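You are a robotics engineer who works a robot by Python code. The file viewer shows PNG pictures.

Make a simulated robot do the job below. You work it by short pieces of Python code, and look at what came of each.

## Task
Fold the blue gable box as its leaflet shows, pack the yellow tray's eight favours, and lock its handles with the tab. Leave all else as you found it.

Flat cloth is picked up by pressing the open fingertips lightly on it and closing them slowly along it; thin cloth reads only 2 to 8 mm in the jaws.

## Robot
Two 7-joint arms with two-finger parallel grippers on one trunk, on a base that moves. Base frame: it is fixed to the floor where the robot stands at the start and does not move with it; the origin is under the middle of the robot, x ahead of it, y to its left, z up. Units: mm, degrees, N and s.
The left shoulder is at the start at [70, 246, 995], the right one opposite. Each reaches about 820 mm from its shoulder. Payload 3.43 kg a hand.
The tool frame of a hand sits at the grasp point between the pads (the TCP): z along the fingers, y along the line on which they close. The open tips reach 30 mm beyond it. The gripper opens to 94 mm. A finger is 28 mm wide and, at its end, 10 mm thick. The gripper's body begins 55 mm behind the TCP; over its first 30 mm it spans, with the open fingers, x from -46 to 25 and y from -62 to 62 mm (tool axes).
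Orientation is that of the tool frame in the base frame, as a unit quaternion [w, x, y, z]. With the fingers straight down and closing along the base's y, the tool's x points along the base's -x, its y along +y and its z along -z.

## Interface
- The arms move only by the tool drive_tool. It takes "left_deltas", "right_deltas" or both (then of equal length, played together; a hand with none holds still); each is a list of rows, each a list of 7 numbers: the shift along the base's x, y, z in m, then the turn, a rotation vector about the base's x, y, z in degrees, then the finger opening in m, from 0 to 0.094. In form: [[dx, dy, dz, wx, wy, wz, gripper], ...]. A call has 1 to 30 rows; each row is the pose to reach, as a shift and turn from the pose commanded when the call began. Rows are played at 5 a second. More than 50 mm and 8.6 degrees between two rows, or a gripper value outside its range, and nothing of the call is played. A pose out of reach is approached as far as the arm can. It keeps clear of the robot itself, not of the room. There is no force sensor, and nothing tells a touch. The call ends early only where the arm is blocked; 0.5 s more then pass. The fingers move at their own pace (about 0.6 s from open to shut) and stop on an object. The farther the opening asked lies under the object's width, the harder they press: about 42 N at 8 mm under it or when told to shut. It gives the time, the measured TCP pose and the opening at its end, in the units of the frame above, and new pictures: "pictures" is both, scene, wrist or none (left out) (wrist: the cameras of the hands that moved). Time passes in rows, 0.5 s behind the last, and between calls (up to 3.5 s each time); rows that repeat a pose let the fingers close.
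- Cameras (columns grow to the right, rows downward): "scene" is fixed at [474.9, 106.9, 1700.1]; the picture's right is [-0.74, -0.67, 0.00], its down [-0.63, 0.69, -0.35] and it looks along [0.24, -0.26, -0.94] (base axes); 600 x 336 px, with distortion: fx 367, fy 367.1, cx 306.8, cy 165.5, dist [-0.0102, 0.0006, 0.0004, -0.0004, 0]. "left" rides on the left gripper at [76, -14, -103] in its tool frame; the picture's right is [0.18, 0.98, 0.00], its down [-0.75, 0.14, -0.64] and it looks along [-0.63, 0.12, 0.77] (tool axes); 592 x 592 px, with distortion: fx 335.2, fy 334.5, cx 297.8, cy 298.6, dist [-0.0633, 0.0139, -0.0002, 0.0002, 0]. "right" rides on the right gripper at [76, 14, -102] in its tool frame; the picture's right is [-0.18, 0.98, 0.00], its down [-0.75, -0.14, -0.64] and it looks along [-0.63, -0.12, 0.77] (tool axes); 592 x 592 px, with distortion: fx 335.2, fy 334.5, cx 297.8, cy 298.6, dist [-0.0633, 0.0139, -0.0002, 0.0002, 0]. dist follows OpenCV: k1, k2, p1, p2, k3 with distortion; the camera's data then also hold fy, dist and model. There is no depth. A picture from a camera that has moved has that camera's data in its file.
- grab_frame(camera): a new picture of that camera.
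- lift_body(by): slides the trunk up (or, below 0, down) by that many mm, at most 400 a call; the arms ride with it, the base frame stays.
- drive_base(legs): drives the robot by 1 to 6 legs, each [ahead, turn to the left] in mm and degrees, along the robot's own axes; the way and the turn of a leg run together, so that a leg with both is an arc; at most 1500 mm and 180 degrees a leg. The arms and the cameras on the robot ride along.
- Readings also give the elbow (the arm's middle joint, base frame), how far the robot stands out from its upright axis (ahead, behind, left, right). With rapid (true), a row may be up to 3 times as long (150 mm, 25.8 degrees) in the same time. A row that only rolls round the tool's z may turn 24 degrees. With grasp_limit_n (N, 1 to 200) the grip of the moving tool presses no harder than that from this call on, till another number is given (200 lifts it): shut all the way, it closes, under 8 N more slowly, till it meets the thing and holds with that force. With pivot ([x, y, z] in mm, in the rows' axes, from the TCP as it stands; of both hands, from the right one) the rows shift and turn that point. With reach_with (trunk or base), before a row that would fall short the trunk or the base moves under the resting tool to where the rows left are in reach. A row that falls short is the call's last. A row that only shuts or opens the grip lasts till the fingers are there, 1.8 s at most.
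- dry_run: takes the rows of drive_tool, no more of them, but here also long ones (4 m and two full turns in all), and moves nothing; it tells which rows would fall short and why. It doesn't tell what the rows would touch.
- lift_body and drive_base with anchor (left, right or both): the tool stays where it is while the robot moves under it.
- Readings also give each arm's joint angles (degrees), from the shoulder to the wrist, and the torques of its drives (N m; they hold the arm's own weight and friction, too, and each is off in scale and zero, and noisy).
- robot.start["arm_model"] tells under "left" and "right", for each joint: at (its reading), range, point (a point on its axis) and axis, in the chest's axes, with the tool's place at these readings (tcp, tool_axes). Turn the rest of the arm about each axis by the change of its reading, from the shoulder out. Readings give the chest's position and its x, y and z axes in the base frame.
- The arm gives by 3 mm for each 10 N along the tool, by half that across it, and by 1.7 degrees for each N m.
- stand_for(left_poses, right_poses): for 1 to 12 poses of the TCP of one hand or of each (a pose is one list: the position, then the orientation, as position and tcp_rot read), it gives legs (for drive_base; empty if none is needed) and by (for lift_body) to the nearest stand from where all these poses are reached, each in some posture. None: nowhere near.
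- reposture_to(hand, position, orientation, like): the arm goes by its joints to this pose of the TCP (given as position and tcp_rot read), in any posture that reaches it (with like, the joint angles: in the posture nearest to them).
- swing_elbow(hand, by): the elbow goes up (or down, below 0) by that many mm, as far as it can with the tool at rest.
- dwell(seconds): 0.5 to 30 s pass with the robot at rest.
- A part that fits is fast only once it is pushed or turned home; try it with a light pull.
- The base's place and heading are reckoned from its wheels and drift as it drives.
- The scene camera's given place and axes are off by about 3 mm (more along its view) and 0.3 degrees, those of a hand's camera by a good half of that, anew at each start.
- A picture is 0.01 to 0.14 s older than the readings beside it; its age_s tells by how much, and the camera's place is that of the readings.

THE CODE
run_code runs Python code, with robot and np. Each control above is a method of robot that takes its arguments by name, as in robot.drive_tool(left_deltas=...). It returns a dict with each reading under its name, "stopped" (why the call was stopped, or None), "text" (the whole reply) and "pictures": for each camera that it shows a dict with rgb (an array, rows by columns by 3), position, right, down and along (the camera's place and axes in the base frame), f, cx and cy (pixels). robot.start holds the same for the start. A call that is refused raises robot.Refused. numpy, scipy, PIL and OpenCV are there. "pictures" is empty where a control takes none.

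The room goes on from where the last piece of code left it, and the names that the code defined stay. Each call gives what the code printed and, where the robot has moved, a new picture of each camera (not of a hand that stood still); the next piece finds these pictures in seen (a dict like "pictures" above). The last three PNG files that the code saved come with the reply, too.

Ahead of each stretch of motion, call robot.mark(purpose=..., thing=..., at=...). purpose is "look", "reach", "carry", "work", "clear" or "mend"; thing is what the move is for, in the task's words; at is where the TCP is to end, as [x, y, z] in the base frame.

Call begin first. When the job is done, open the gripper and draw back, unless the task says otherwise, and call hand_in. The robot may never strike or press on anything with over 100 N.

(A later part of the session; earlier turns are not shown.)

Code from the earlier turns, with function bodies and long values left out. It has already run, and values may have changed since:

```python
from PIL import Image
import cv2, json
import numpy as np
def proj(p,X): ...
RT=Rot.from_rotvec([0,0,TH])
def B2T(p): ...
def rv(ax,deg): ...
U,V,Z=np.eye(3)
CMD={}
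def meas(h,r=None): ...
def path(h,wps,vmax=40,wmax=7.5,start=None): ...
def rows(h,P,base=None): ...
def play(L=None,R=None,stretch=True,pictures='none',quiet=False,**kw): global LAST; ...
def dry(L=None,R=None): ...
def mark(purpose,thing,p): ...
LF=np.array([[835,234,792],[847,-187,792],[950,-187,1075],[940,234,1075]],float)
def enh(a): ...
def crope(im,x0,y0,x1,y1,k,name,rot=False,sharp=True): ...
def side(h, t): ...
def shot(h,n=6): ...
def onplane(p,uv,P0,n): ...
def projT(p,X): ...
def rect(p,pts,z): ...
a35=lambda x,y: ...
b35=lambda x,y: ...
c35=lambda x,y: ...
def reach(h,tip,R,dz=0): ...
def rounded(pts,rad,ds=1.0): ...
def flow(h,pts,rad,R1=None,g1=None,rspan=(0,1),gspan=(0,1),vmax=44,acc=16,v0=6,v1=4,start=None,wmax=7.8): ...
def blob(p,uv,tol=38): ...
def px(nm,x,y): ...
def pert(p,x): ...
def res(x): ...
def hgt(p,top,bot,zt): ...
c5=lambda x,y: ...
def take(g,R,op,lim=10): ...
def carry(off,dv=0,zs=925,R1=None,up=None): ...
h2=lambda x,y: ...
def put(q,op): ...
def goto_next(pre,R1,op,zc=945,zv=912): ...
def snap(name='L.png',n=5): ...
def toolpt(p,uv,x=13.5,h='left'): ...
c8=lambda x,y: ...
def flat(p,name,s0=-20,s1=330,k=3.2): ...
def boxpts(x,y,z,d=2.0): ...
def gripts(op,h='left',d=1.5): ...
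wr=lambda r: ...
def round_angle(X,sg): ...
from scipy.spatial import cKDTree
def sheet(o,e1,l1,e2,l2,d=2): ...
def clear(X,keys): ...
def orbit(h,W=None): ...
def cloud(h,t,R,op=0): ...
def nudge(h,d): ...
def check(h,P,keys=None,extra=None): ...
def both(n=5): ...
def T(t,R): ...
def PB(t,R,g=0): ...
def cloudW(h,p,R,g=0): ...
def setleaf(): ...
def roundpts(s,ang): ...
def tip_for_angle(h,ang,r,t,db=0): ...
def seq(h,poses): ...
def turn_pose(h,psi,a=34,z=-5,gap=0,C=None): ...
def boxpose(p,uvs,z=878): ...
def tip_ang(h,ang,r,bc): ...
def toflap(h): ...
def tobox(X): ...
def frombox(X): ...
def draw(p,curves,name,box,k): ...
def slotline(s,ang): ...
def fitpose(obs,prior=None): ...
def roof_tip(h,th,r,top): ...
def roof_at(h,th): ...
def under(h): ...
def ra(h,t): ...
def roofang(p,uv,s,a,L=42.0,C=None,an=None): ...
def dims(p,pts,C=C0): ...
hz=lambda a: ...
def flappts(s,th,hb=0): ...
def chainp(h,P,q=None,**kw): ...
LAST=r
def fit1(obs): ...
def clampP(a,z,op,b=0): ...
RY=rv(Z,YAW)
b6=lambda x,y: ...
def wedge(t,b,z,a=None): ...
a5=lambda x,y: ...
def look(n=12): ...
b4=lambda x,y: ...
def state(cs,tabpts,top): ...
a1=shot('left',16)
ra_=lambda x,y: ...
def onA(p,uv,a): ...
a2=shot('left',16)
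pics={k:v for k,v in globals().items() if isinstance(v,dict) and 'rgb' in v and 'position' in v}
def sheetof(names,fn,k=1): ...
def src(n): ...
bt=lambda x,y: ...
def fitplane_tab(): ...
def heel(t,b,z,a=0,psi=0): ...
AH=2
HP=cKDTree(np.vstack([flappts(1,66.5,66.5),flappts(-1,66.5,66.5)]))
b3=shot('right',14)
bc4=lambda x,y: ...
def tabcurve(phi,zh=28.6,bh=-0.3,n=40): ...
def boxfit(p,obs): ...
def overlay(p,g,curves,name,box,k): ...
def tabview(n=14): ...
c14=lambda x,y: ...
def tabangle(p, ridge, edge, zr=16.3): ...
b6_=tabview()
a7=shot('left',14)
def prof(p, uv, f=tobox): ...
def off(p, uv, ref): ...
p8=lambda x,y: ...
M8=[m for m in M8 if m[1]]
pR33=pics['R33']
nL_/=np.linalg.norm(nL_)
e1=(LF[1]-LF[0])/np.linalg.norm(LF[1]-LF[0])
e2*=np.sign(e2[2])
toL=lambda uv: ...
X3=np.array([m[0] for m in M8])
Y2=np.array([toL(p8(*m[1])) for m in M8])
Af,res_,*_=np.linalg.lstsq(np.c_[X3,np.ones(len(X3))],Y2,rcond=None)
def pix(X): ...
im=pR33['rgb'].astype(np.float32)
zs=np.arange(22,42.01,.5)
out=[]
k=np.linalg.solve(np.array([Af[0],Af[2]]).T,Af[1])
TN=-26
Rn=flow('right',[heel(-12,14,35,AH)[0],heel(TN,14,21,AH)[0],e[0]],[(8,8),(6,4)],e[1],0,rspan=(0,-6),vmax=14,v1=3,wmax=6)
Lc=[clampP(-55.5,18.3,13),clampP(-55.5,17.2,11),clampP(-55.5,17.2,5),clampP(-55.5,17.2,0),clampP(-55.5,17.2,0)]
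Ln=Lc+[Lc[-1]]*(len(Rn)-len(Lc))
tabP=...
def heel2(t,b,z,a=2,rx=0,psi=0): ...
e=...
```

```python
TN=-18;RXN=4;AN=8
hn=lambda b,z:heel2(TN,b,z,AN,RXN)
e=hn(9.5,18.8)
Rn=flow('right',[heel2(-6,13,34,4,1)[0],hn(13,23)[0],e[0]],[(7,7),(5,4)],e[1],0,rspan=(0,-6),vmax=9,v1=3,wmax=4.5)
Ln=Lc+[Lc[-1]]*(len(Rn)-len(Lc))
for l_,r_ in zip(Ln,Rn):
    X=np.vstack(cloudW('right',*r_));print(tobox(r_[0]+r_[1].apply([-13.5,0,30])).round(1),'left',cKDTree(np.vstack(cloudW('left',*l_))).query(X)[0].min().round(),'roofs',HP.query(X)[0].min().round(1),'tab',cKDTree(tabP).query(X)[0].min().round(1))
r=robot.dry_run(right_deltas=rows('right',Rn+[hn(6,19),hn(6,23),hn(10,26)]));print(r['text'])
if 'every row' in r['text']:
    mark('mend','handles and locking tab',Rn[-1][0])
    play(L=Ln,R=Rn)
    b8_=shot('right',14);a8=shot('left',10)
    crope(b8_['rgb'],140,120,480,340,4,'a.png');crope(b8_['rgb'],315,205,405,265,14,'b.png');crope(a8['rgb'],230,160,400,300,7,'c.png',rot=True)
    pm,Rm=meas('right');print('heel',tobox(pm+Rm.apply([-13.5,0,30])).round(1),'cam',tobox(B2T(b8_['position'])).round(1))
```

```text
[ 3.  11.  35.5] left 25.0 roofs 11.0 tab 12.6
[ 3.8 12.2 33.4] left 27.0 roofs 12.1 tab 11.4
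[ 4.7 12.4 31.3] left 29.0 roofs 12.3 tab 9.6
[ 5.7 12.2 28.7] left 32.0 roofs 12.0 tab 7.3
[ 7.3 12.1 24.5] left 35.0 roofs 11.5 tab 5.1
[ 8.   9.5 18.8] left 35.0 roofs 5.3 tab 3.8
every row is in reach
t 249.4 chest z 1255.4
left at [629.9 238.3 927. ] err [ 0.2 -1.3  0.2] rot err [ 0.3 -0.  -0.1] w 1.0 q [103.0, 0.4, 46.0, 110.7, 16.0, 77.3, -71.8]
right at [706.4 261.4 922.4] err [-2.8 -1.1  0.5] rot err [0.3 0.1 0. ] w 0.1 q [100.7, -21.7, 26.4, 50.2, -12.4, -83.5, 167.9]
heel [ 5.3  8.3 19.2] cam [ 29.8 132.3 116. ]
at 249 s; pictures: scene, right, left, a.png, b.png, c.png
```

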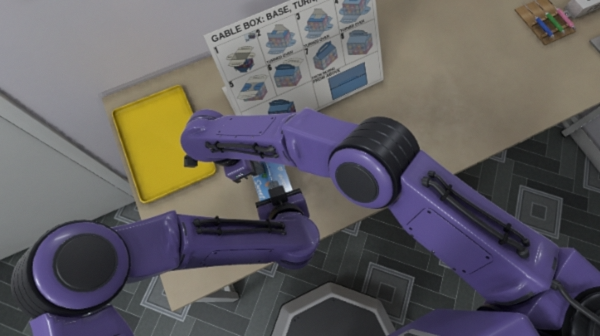

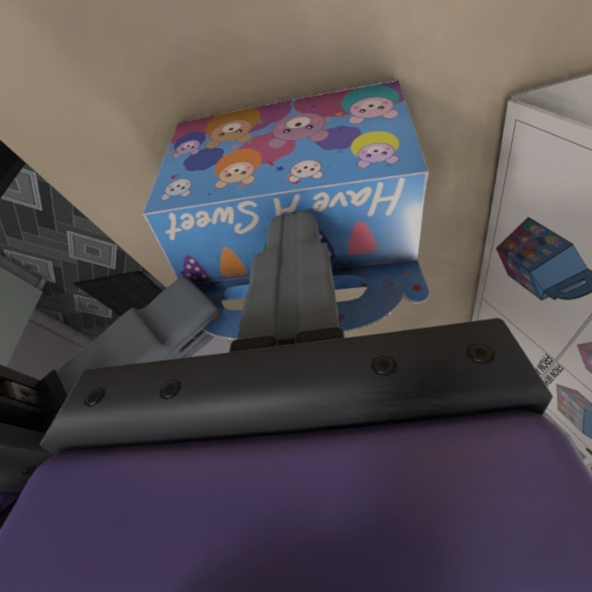

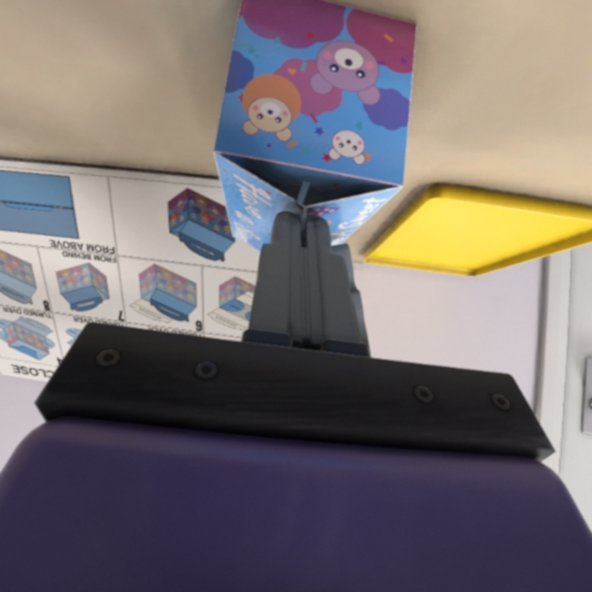

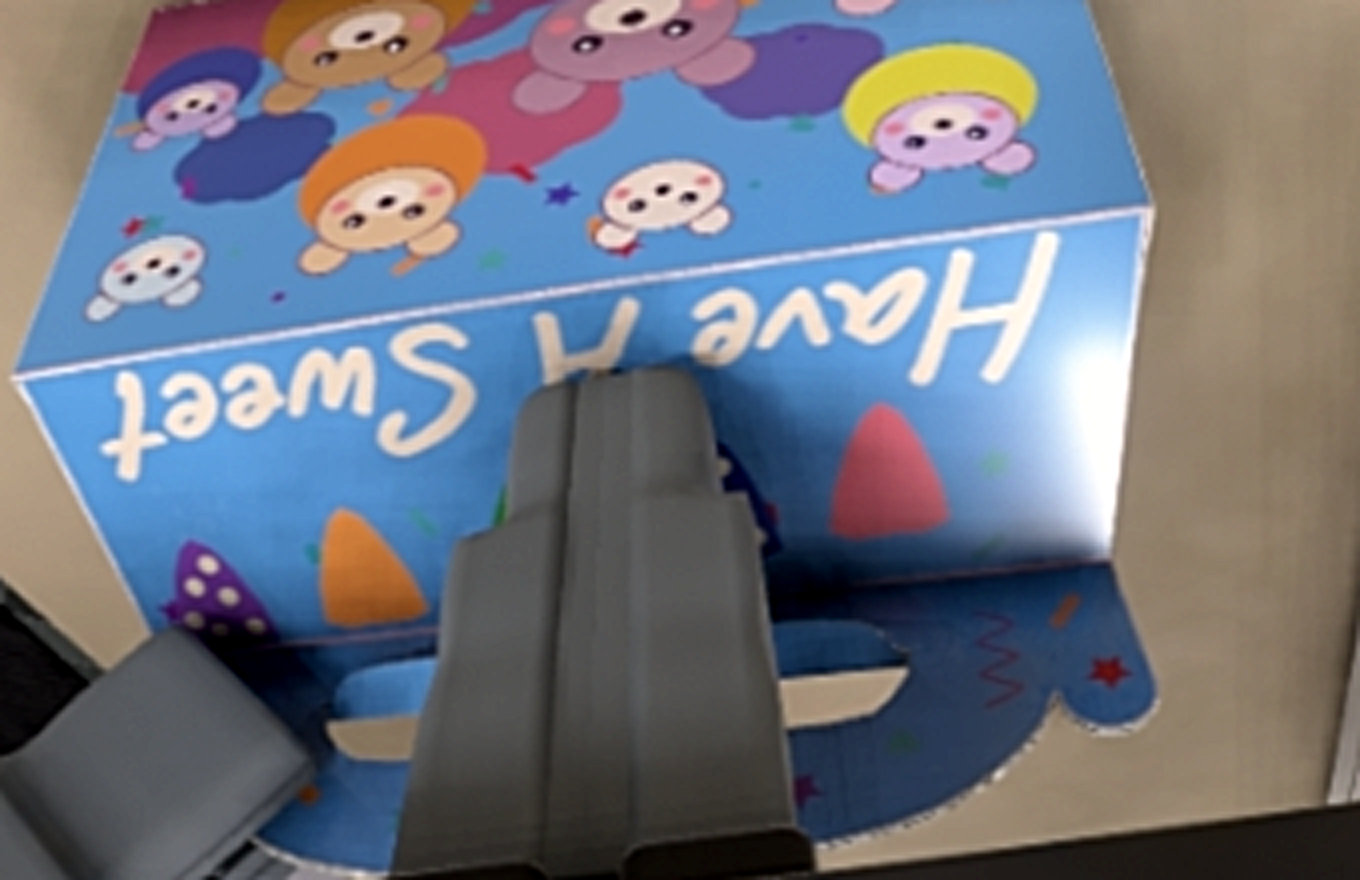

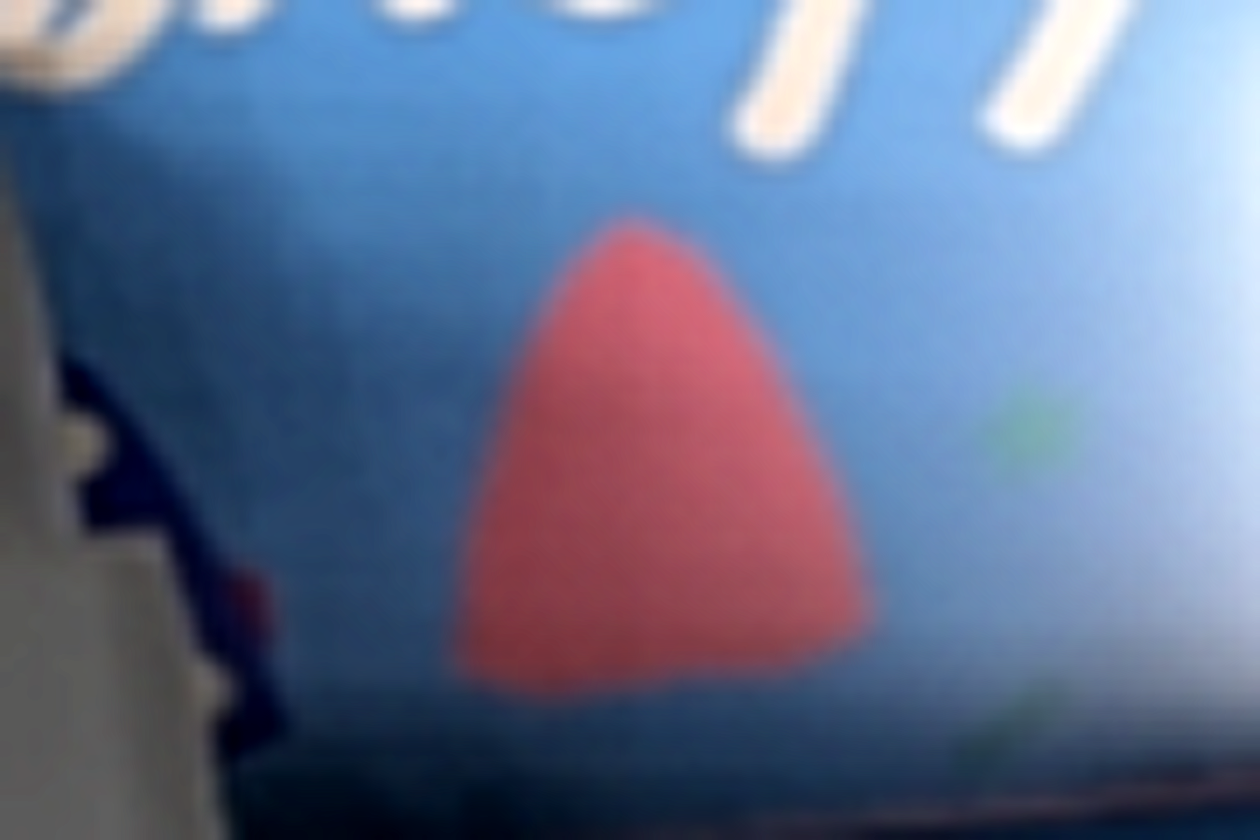

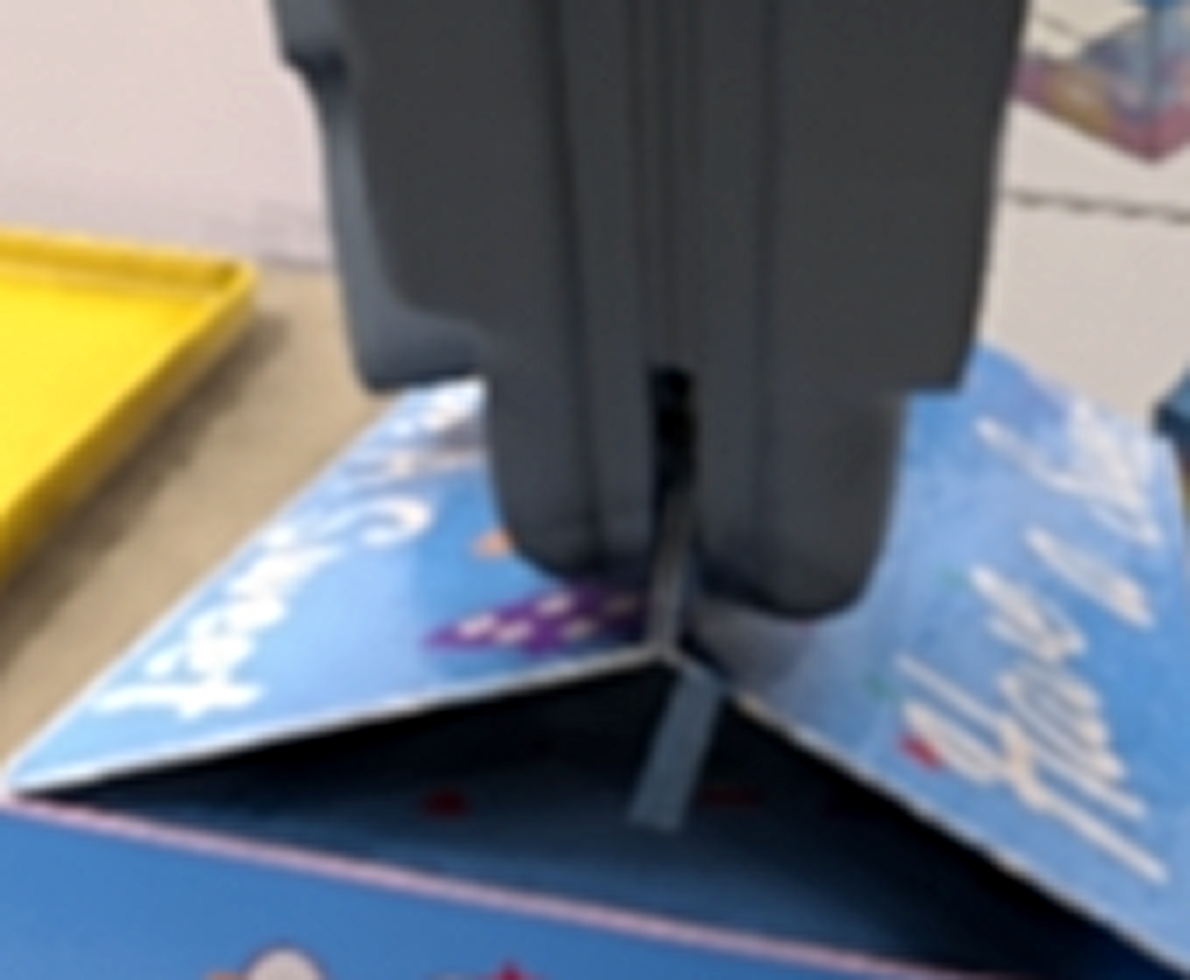

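```python
def tabprofile(p,arng=((-27,-23),(24,28)),show=True):
    im=p['rgb'].astype(np.float32);zs=np.arange(12,42,.1);ims=[]
    As=np.arange(-45,66,.1)
    G_=np.array(np.meshgrid(As,zs[::-1]));X=np.c_[G_[0].ravel(),np.full(G_[0].size,1.0),G_[1].ravel()]
    uv=proj(p,RT.apply(frombox(X))).astype(np.float32).reshape(len(zs),len(As),2)
    o=cv2.remap(enh(p['rgb']),uv[...,0],uv[...,1],cv2.INTER_CUBIC);o=np.ascontiguousarray(o)
    o=np.clip((o/255.)**.75*255,0,255).astype(np.uint8)
    for z_ in range(14,42,2): y=int((zs[-1]-z_)*10);cv2.line(o,(435,y),(455,y),(255,255,0),1);cv2.putText(o,str(z_),(460,y+4),0,.4,(255,255,0),1)
    c=tobox(B2T(p['position']));print('view',np.degrees(np.arctan2(c[1]-3,c[2]-25)).round(1));return o
o8=tabprofile(b8_);o6=tabprofile(b6_);o3=tabprofile(b3)
Image.fromarray(np.vstack([o8,o6,o3])).save('a.png')
crope(b8_['rgb'],315,255,405,315,14,'b.png');crope(b8_['rgb'],195,265,285,325,14,'c.png')
```

```text
view 54.9
view 30.4
view 30.5
at 249 s; pictures: a.png, b.png, c.png
```

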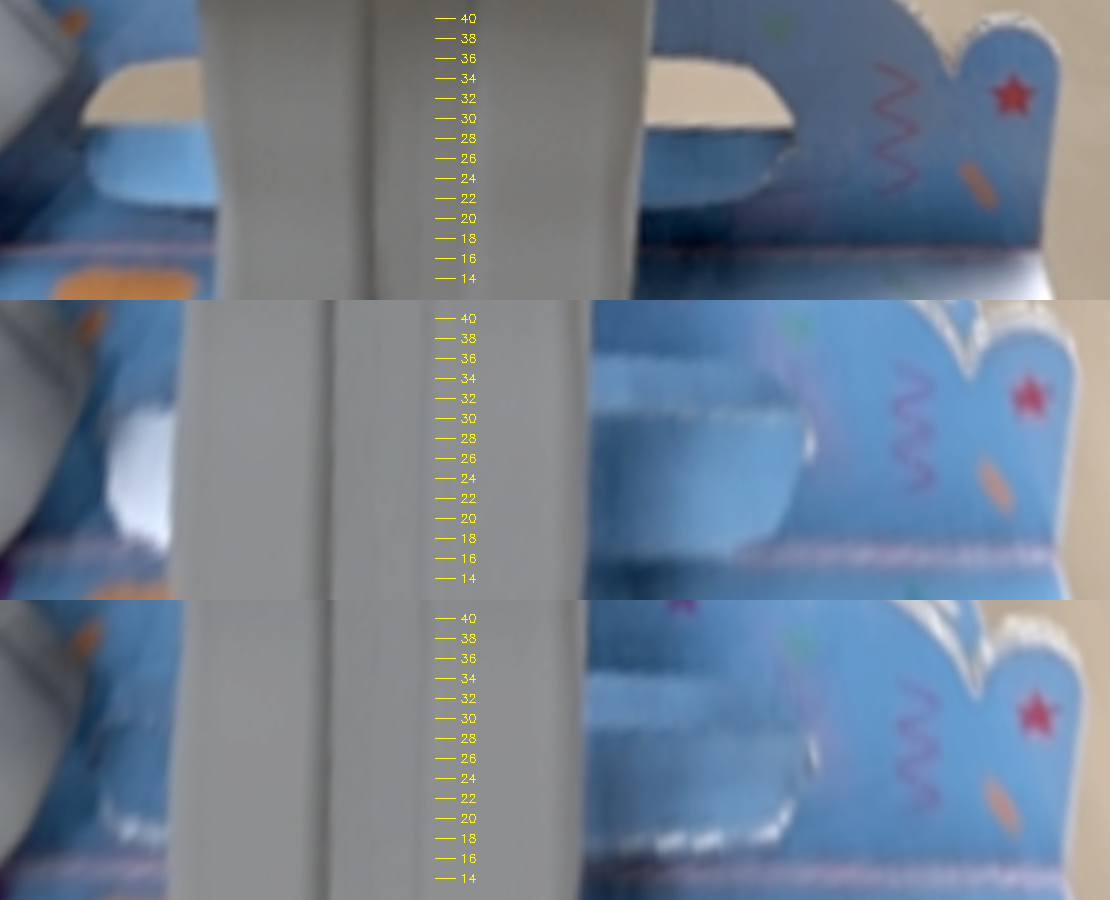

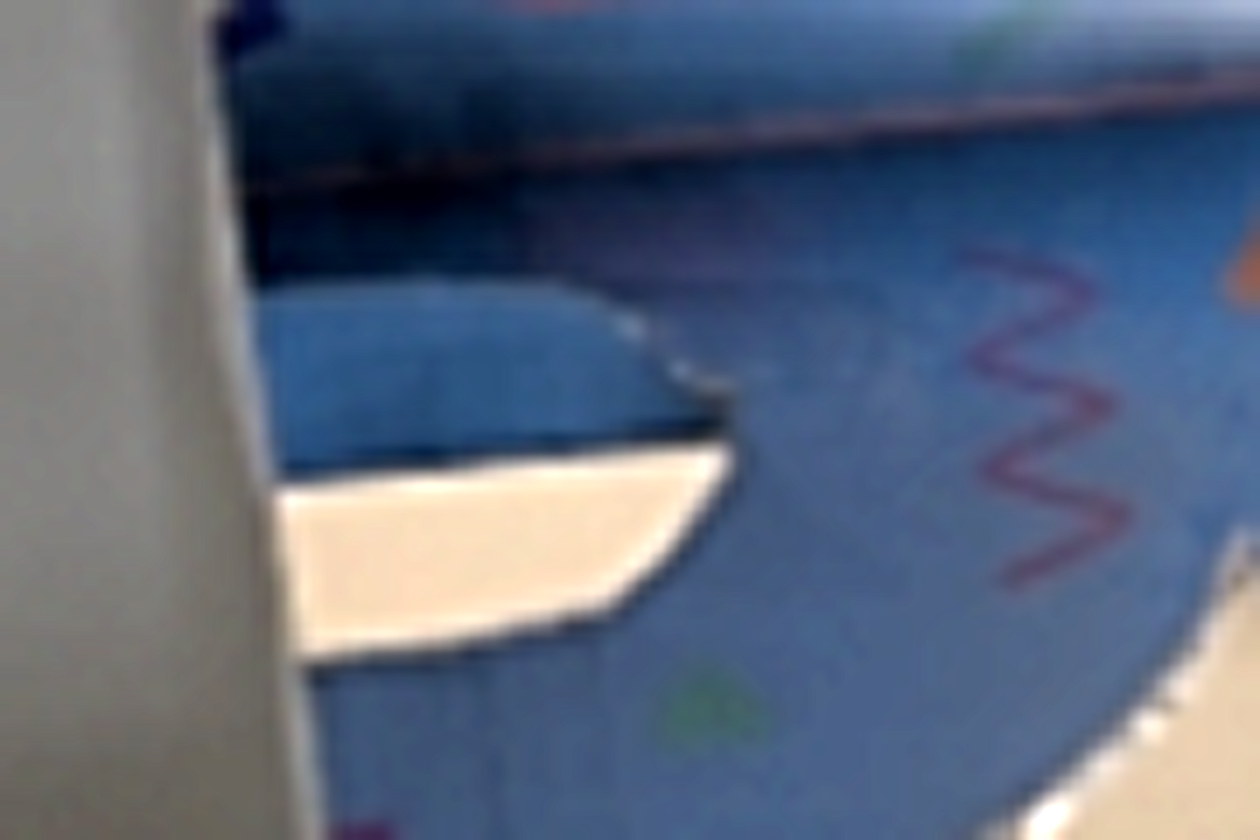

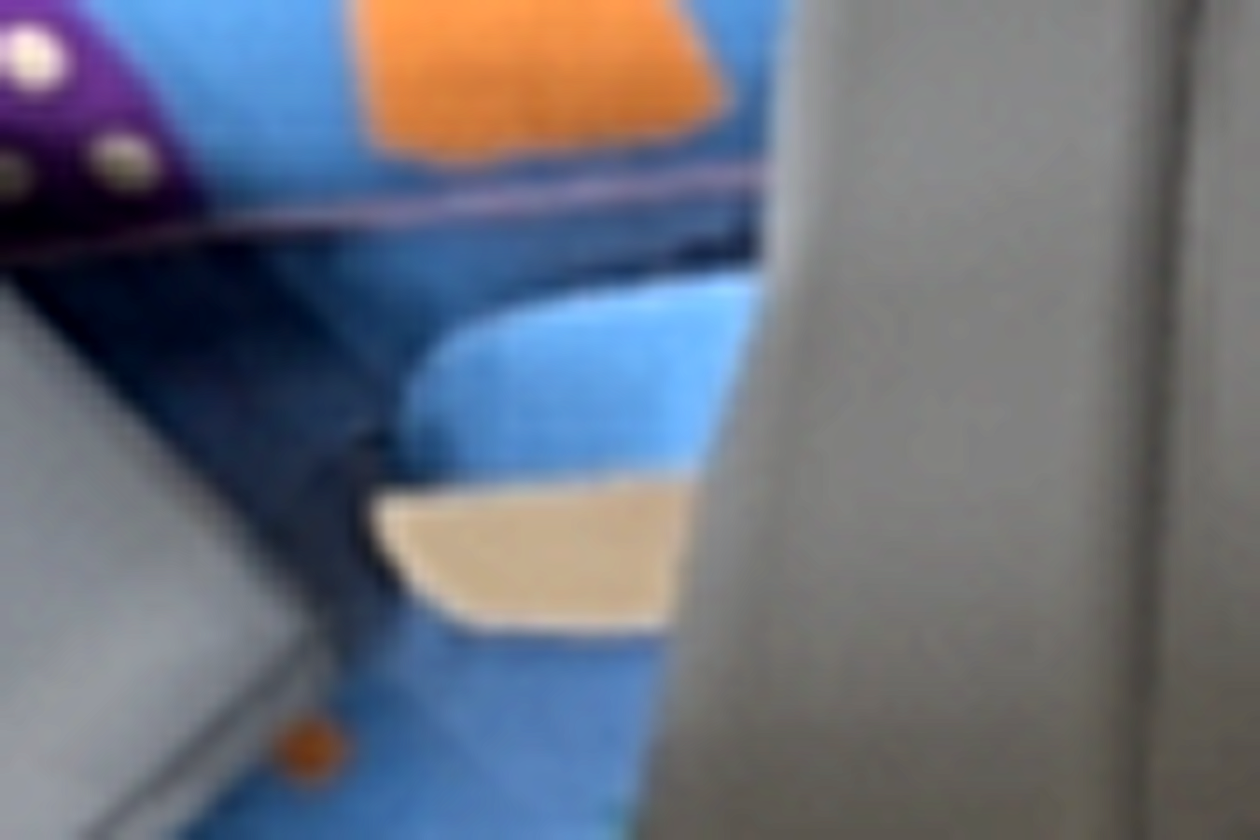

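```python
x,e,f,g=boxfit(b8_,[([-63.8,38.8,0],bc4(16,379)),([63.8,38.8,0],bc4(1154,208)),([60.7,.5,16.6],bc4(1112,561)),([63.8,38.8,-77.6],(399,80.5)),([-63.8,38.8,-77.6],(178,122.5)),([51.6,.5,35.5],bc4(1056,693))])
pm,Rm=meas('right');hl=f(pm+Rm.apply([-13.5,0,30]));print(x.round(1),e,'heel',hl.round(1),'toe',f(pm+Rm.apply([13.5,0,30])).round(1),'toe px',(projT(b8_,pm+Rm.apply([13.5,0,30]))[0]-[140,120])*4)
nrm=rv(Z,x[3]).inv().apply(Rm.apply([-1,0,0]));tip=np.array([hl[0],-0.3+7.55*np.sin(np.radians(118)),28.8+7.55*np.cos(np.radians(118))]);print('normal',nrm.round(2),'gap',((tip-hl)@nrm).round(2),tip.round(1))
# left camera: the right finger's toe corner
for y_ in (-6,6): print('toe in left picture',((np.array([400,300])-.5-projT(a8,pm+Rm.apply([13.5,y_,30]))[0])*7).round())
```

```text
[694.4 231.4 879.   -5.6] 8.7 heel [ 6.7  9.1 19. ] toe [ 6.8 34.8 10.7] toe px [603.7 376.1]
normal [-0.  -0.9  0.3] gap 4.53 [ 6.7  6.4 25.3]
toe in left picture [361. 394.]
toe in left picture [400. 371.]
at 249 s; pictures: none, as the robot has not moved
```

```python
crope(b8_['rgb'],135,65,445,325,4,'a.png')
for m in ([-63.8,38.8,0],[63.8,38.8,0],[60.7,.5,16.6],[63.8,38.8,-77.6],[-63.8,38.8,-77.6],[51.6,.5,35.5]):
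    print(m,((projT(b8_,g(m))[0]+.5-[135,65])*4).round(),((projT(b8_,frombox(m))[0]+.5-[135,65])*4).round())
```

```text
[-63.8, 38.8, 0] [ 41. 593.] [ 48. 583.]
[63.8, 38.8, 0] [1169.  423.] [1186.  415.]
[60.7, 0.5, 16.6] [1132.  786.] [1144.  780.]
[63.8, 38.8, -77.6] [1054.   58.] [1066.   51.]
[-63.8, 38.8, -77.6] [181. 230.] [188. 220.]
[51.6, 0.5, 35.5] [1077.  927.] [1090.  922.]
at 249 s; pictures: a.png
```

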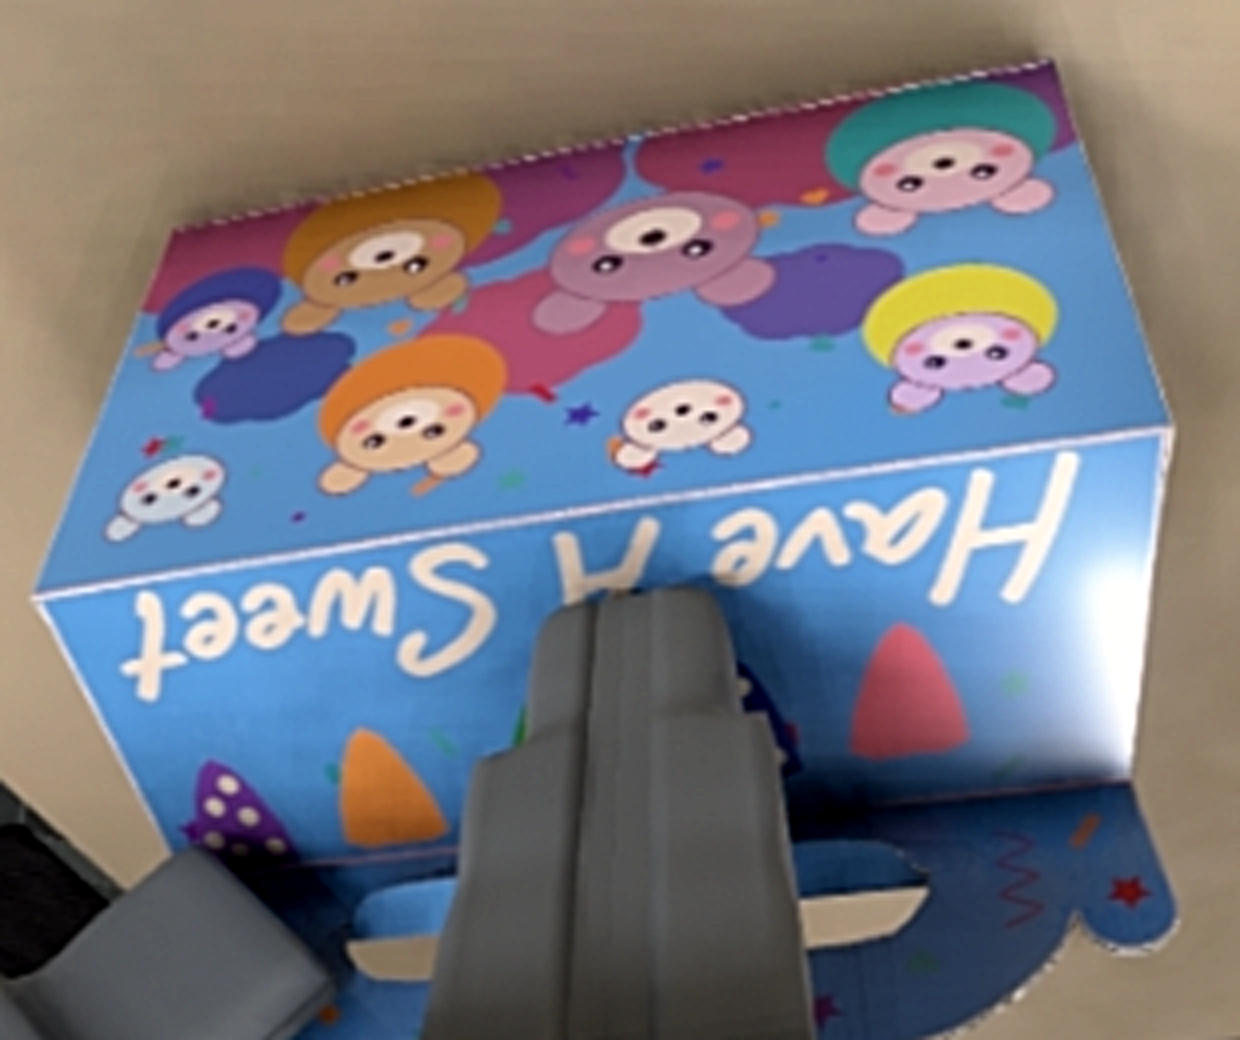

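```python
P=[hn(7.8,18.8),hn(6.4,19.2),hn(6.2,20.5),hn(6.2,21.8)]
mark('work','locking tab',P[-1][0])
play(R=P)
def tabside(prev=None):
    b=shot('right',14);o=tabprofile(b);Image.fromarray(cv2.resize(np.vstack([o]+([prev] if prev is not None else [])),None,fx=1.3,fy=1.3,interpolation=cv2.INTER_CUBIC)).save('a.png')
    pm,Rm=meas('right');print('heel',tobox(pm+Rm.apply([-13.5,0,30])).round(1),'left err',(meas('left')[0]-CMD['left'][0]).round(1));return b,o
b9_,o9=tabside(o8)
```

```text
t 250.7 chest z 1255.4
right at [707.5 258.7 925.5] err [-1.4 -0.5  0.6] rot err [0.3 0.1 0.1] w 0.1 q [101.7, -21.2, 26.5, 51.6, -12.4, -83.0, 167.7]
view 53.4
heel [ 6.7  5.7 22.3] left err [ 0.3 -1.1  0.2]
at 251 s; pictures: scene, right, a.png
```

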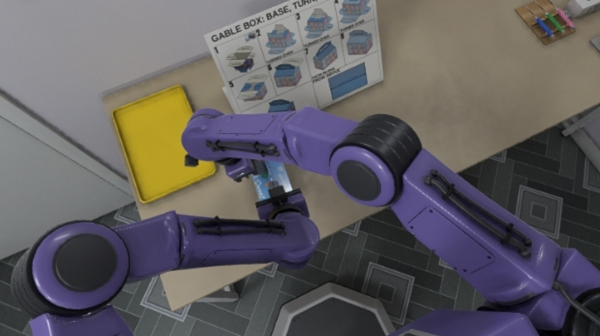

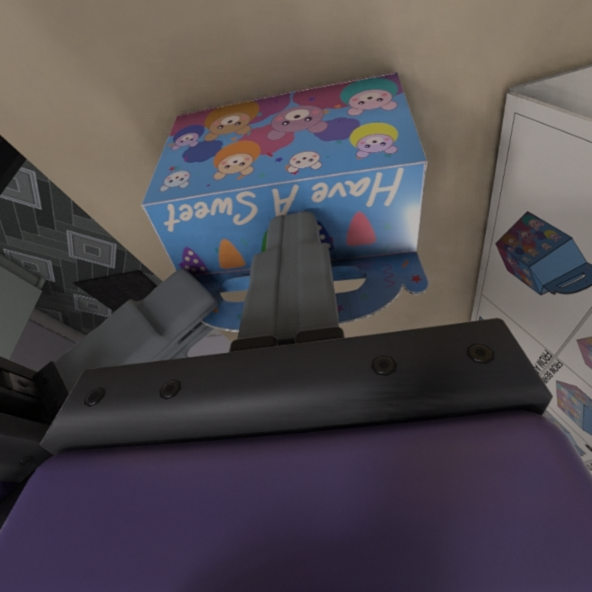

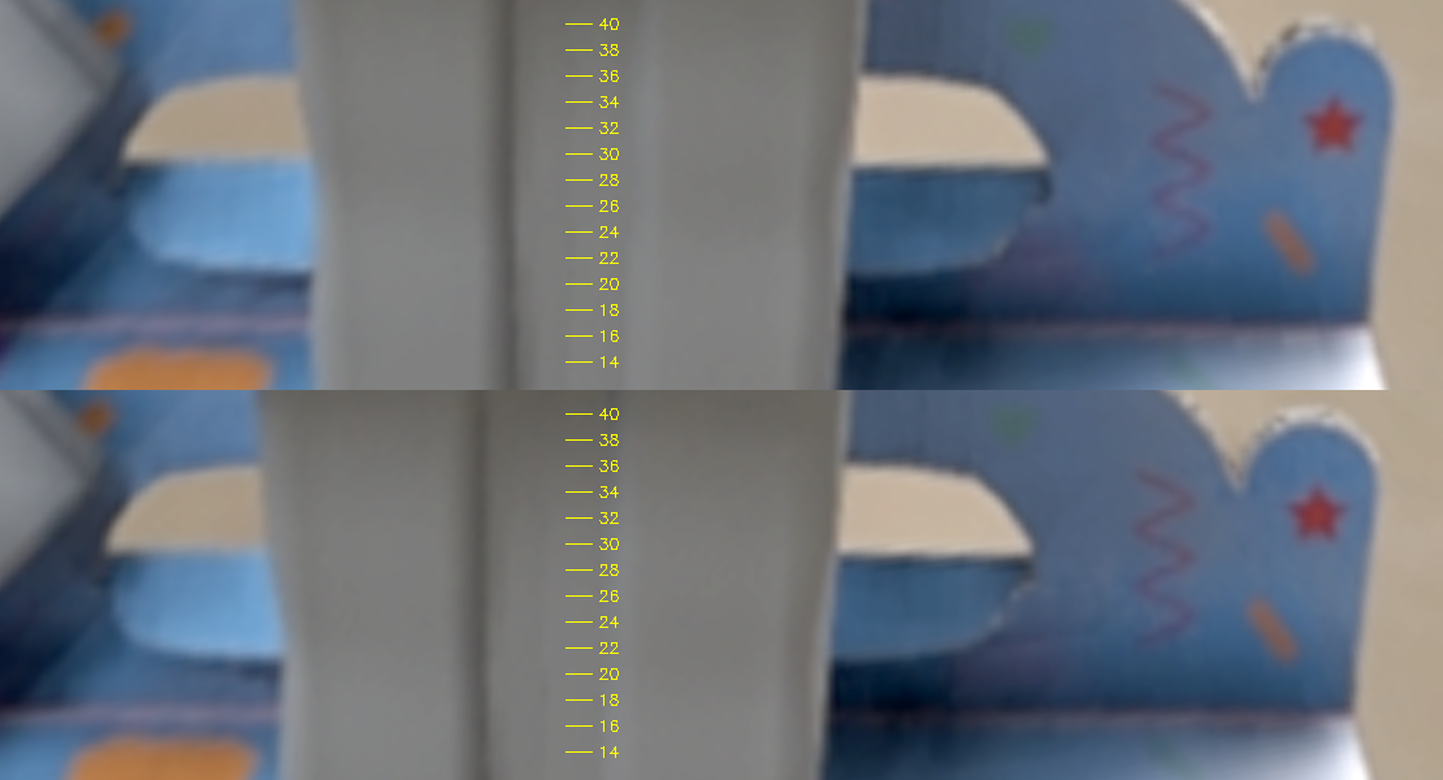

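```python
P=[hn(5.9,22.6),hn(5.8,23.5)]
mark('work','locking tab',P[-1][0])
play(R=P)
b10,o10=tabside(o9)
```

```text
t 251.4 chest z 1255.4
right at [707.6 258.6 926.8] err [-1.2 -0.2  0.2] rot err [0.4 0.2 0.1] w 0.1 q [102.0, -21.1, 26.5, 52.0, -12.4, -82.7, 167.7]
view 53.0
heel [ 6.8  5.6 23.6] left err [ 0.2 -1.2  0.3]
at 251 s; pictures: scene, a.png
```

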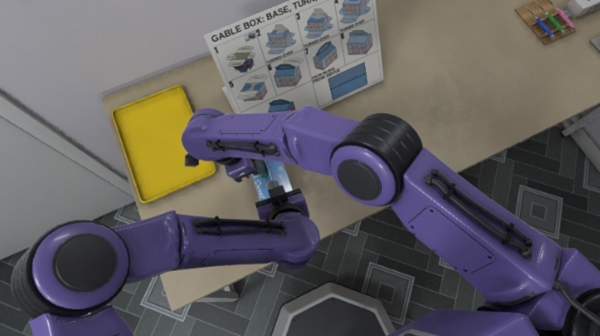

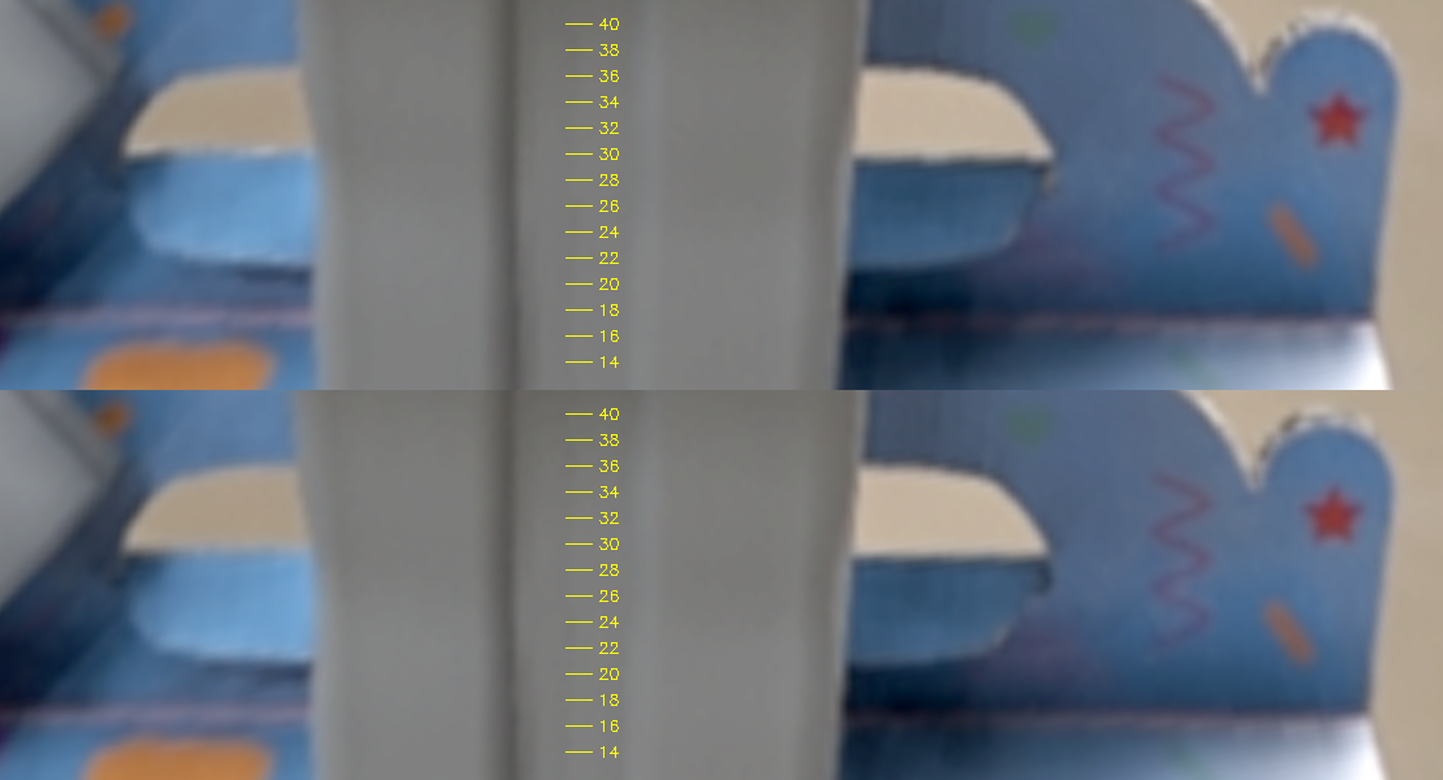

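```python
P=[hn(4.9,23.7),hn(4.6,24.6)]
mark('work','locking tab',P[-1][0])
play(R=P)
b11,o11=tabside(o10)
```

```text
t 252.2 chest z 1255.4
right at [707.7 258.7 927. ] err [-1.   1.1 -0.7] rot err [ 0.4  0.2 -0. ] w 0.1 q [102.4, -21.0, 26.6, 52.4, -12.4, -82.6, 167.6]
view 52.9
heel [ 6.8  5.7 23.8] left err [ 0.1 -1.6  0.4]
at 252 s; pictures: scene, a.png
```

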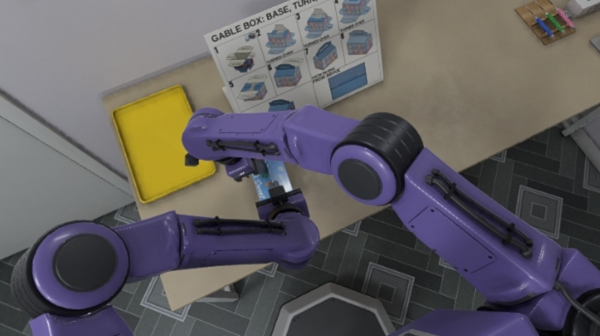

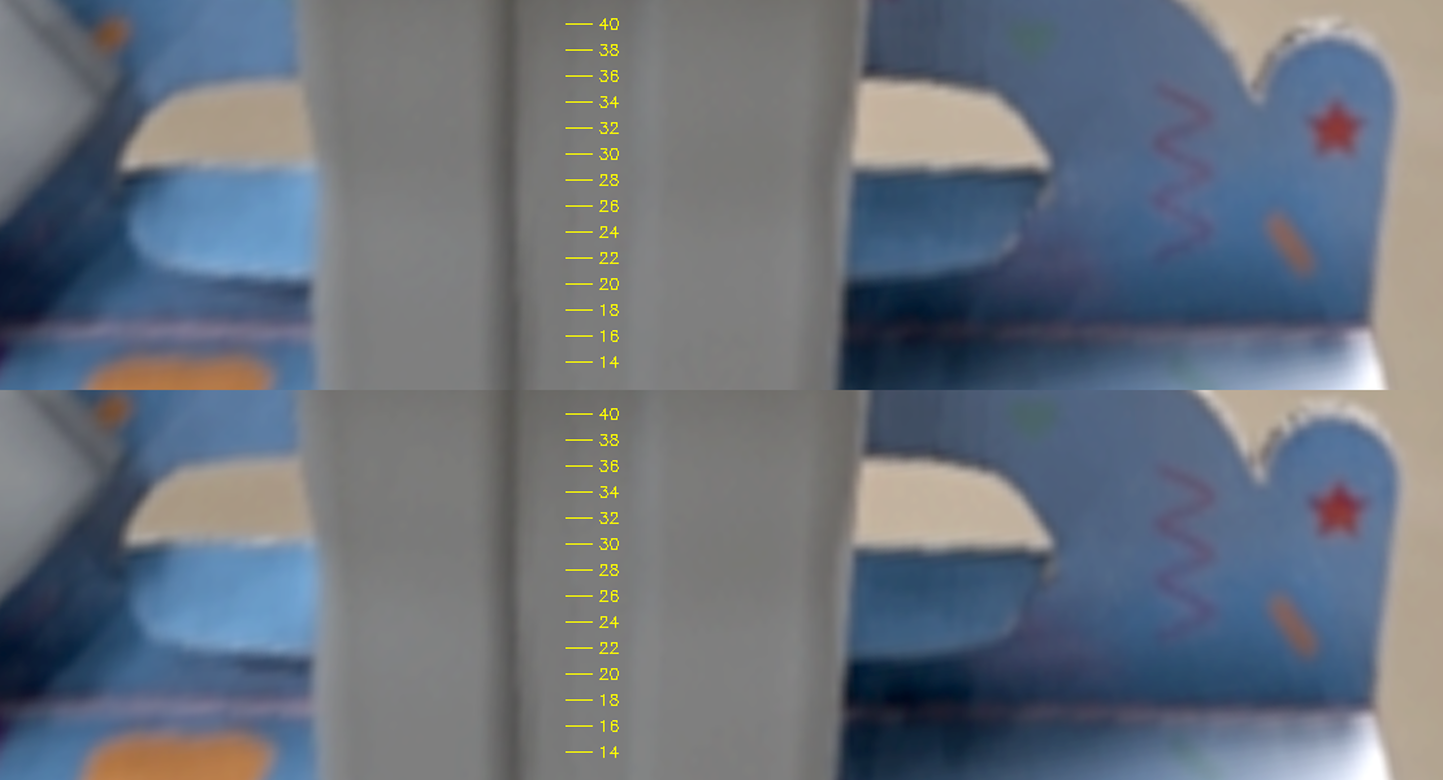

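```python
def shift(p0,p1,box):
    x0,y0,x1,y1=box;A=cv2.cvtColor(p0['rgb'],cv2.COLOR_RGB2GRAY).astype(np.float32);B=cv2.cvtColor(p1['rgb'],cv2.COLOR_RGB2GRAY).astype(np.float32)
    W=np.array([[1,0,x0],[0,1,y0]],np.float32)
    try: cc,W=cv2.findTransformECC(A[y0:y1,x0:x1],B,W,cv2.MOTION_TRANSLATION,(3,200,1e-6),None,1)
    except Exception as e: return None
    return (W[:,2]-[x0,y0]).round(2)
patches={'wall low':(280,105,390,135),'wall high':(210,150,400,175),'roof':(335,180,405,240),'ear':(385,262,425,290),'slot':(335,275,370,295),'leaflet':(505,220,575,280),'floor':(70,225,120,260),'left finger':(130,275,190,330)}
for nm,(p0,p1) in {'8-9':(b8_,b9_),'9-10':(b9_,b10),'10-11':(b10,b11)}.items():
    print(nm,{k:shift(p0,p1,v) for k,v in patches.items()} if nm!='8-9' else '')
a11=shot('left',12)
print('left cam: wall',shift(a8,a11,(240,40,390,150)),'leaflet',shift(a8,a11,(20,180,200,310)),'tray',shift(a8,a11,(400,175,520,260)))
crope(a11['rgb'],230,160,400,300,7,'c.png',rot=True)
print(LAST['right_joint torques'],LAST['left_joint torques'])
```

```text
8-9 
9-10 {'wall low': array([ 0.1, -1.6]), 'wall high': array([ 0.1, -1.6]), 'roof': array([ 0.3, -1.6]), 'ear': array([ 0.2, -1.4]), 'slot': array([ 0.1, -1.3]), 'leaflet': array([ 0.3, -1.3]), 'floor': array([ 0.1, -0.1]), 'left finger': array([-0.5, -1. ])}
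10-11 {'wall low': array([ 0.1, -1. ]), 'wall high': array([ 0.2, -0.9]), 'roof': array([-0.2, -0.9]), 'ear': array([-0.8, -1.6]), 'slot': array([-0.4, -1.6]), 'leaflet': array([-0.6, -1.7]), 'floor': array([ 0.4, -0.1]), 'left finger': array([-0.1, -1.5])}
left cam: wall [1.  0.3] leaflet [ 1.5 -0.2] tray [ 1.1 -0.1]
[17.13, 4.86, 2.13, -7.82, -0.28, -0.52, 0.04] [14.07, 2.34, 5.72, -0.15, -0.43, 0.44, 0.12]
at 252 s; pictures: c.png
```

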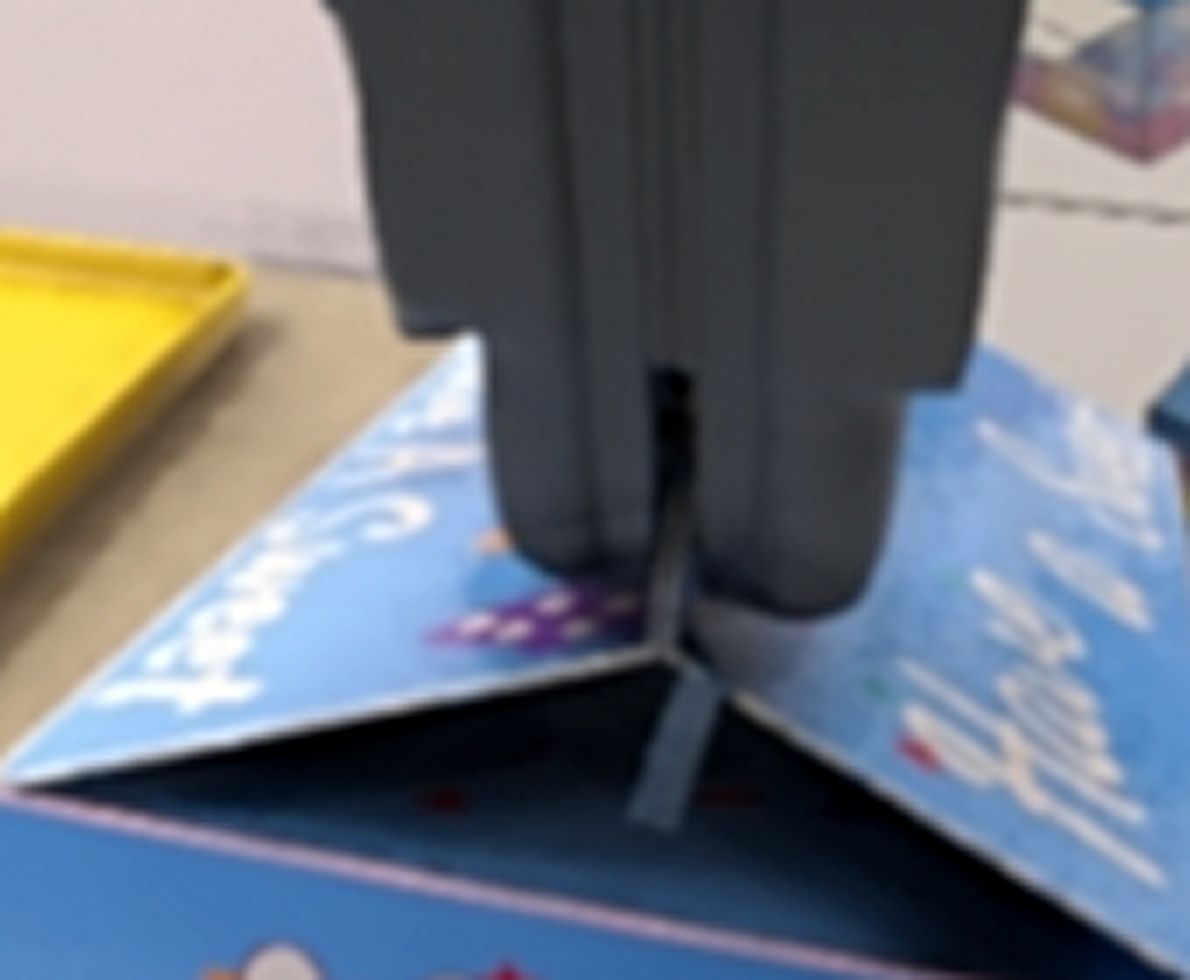

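```python
def edge_fit(p,pts):
    return pts
# box-relative positions in the two release tests, from the left camera
def corner(p,guess,w=7,ref=None):
    x,y=guess;return shift(ref,p,(x-w,y-w,x+w,y+w))
for nm,bx_ in {'rim R':(212,138,232,156),'rim L':(394,170,414,188),'bear':(250,80,300,130),'tab ridge':(288,203,301,216),'tab roof text':(238,168,268,205),'hole roof purple':(322,203,346,215),'leaflet':(20,180,200,310)}.items():
    print(nm,'test1->test2',shift(a1,a7,bx_),'test1->raised',shift(a1,a2,bx_))
def up(p,box=(255,190,350,240),k=14):
    x0,y0,x1,y1=box;a=cv2.resize(enh(p['rgb'][y0:y1,x0:x1]),None,fx=k,fy=k,interpolation=cv2.INTER_CUBIC);a=cv2.addWeighted(a,1.8,cv2.GaussianBlur(a,(0,0),k*1.0),-0.8,0)
    return (np.clip(a/255.,0,1)**.7*255).astype(np.uint8)[::-1,::-1]
Image.fromarray(np.vstack([up(a1),up(a7)])).save('a.png')
```

```text
rim R test1->test2 [-1.2 -0.6] test1->raised [ 3.3 -4.4]
rim L test1->test2 [-1.6 -0.5] test1->raised [ 1.  -4.7]
bear test1->test2 [-1.7 -0.4] test1->raised [ 2.4 -4.3]
tab ridge test1->test2 [0.2 0.2] test1->raised None
tab roof text test1->test2 [-1.2 -0.5] test1->raised [ 0.2 -2.6]
hole roof purple test1->test2 [-2.2 -1.8] test1->raised [ 1.6 -0.4]
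leaflet test1->test2 [0. 0.] test1->raised [ 1.5 -2.3]
at 252 s; pictures: a.png
```

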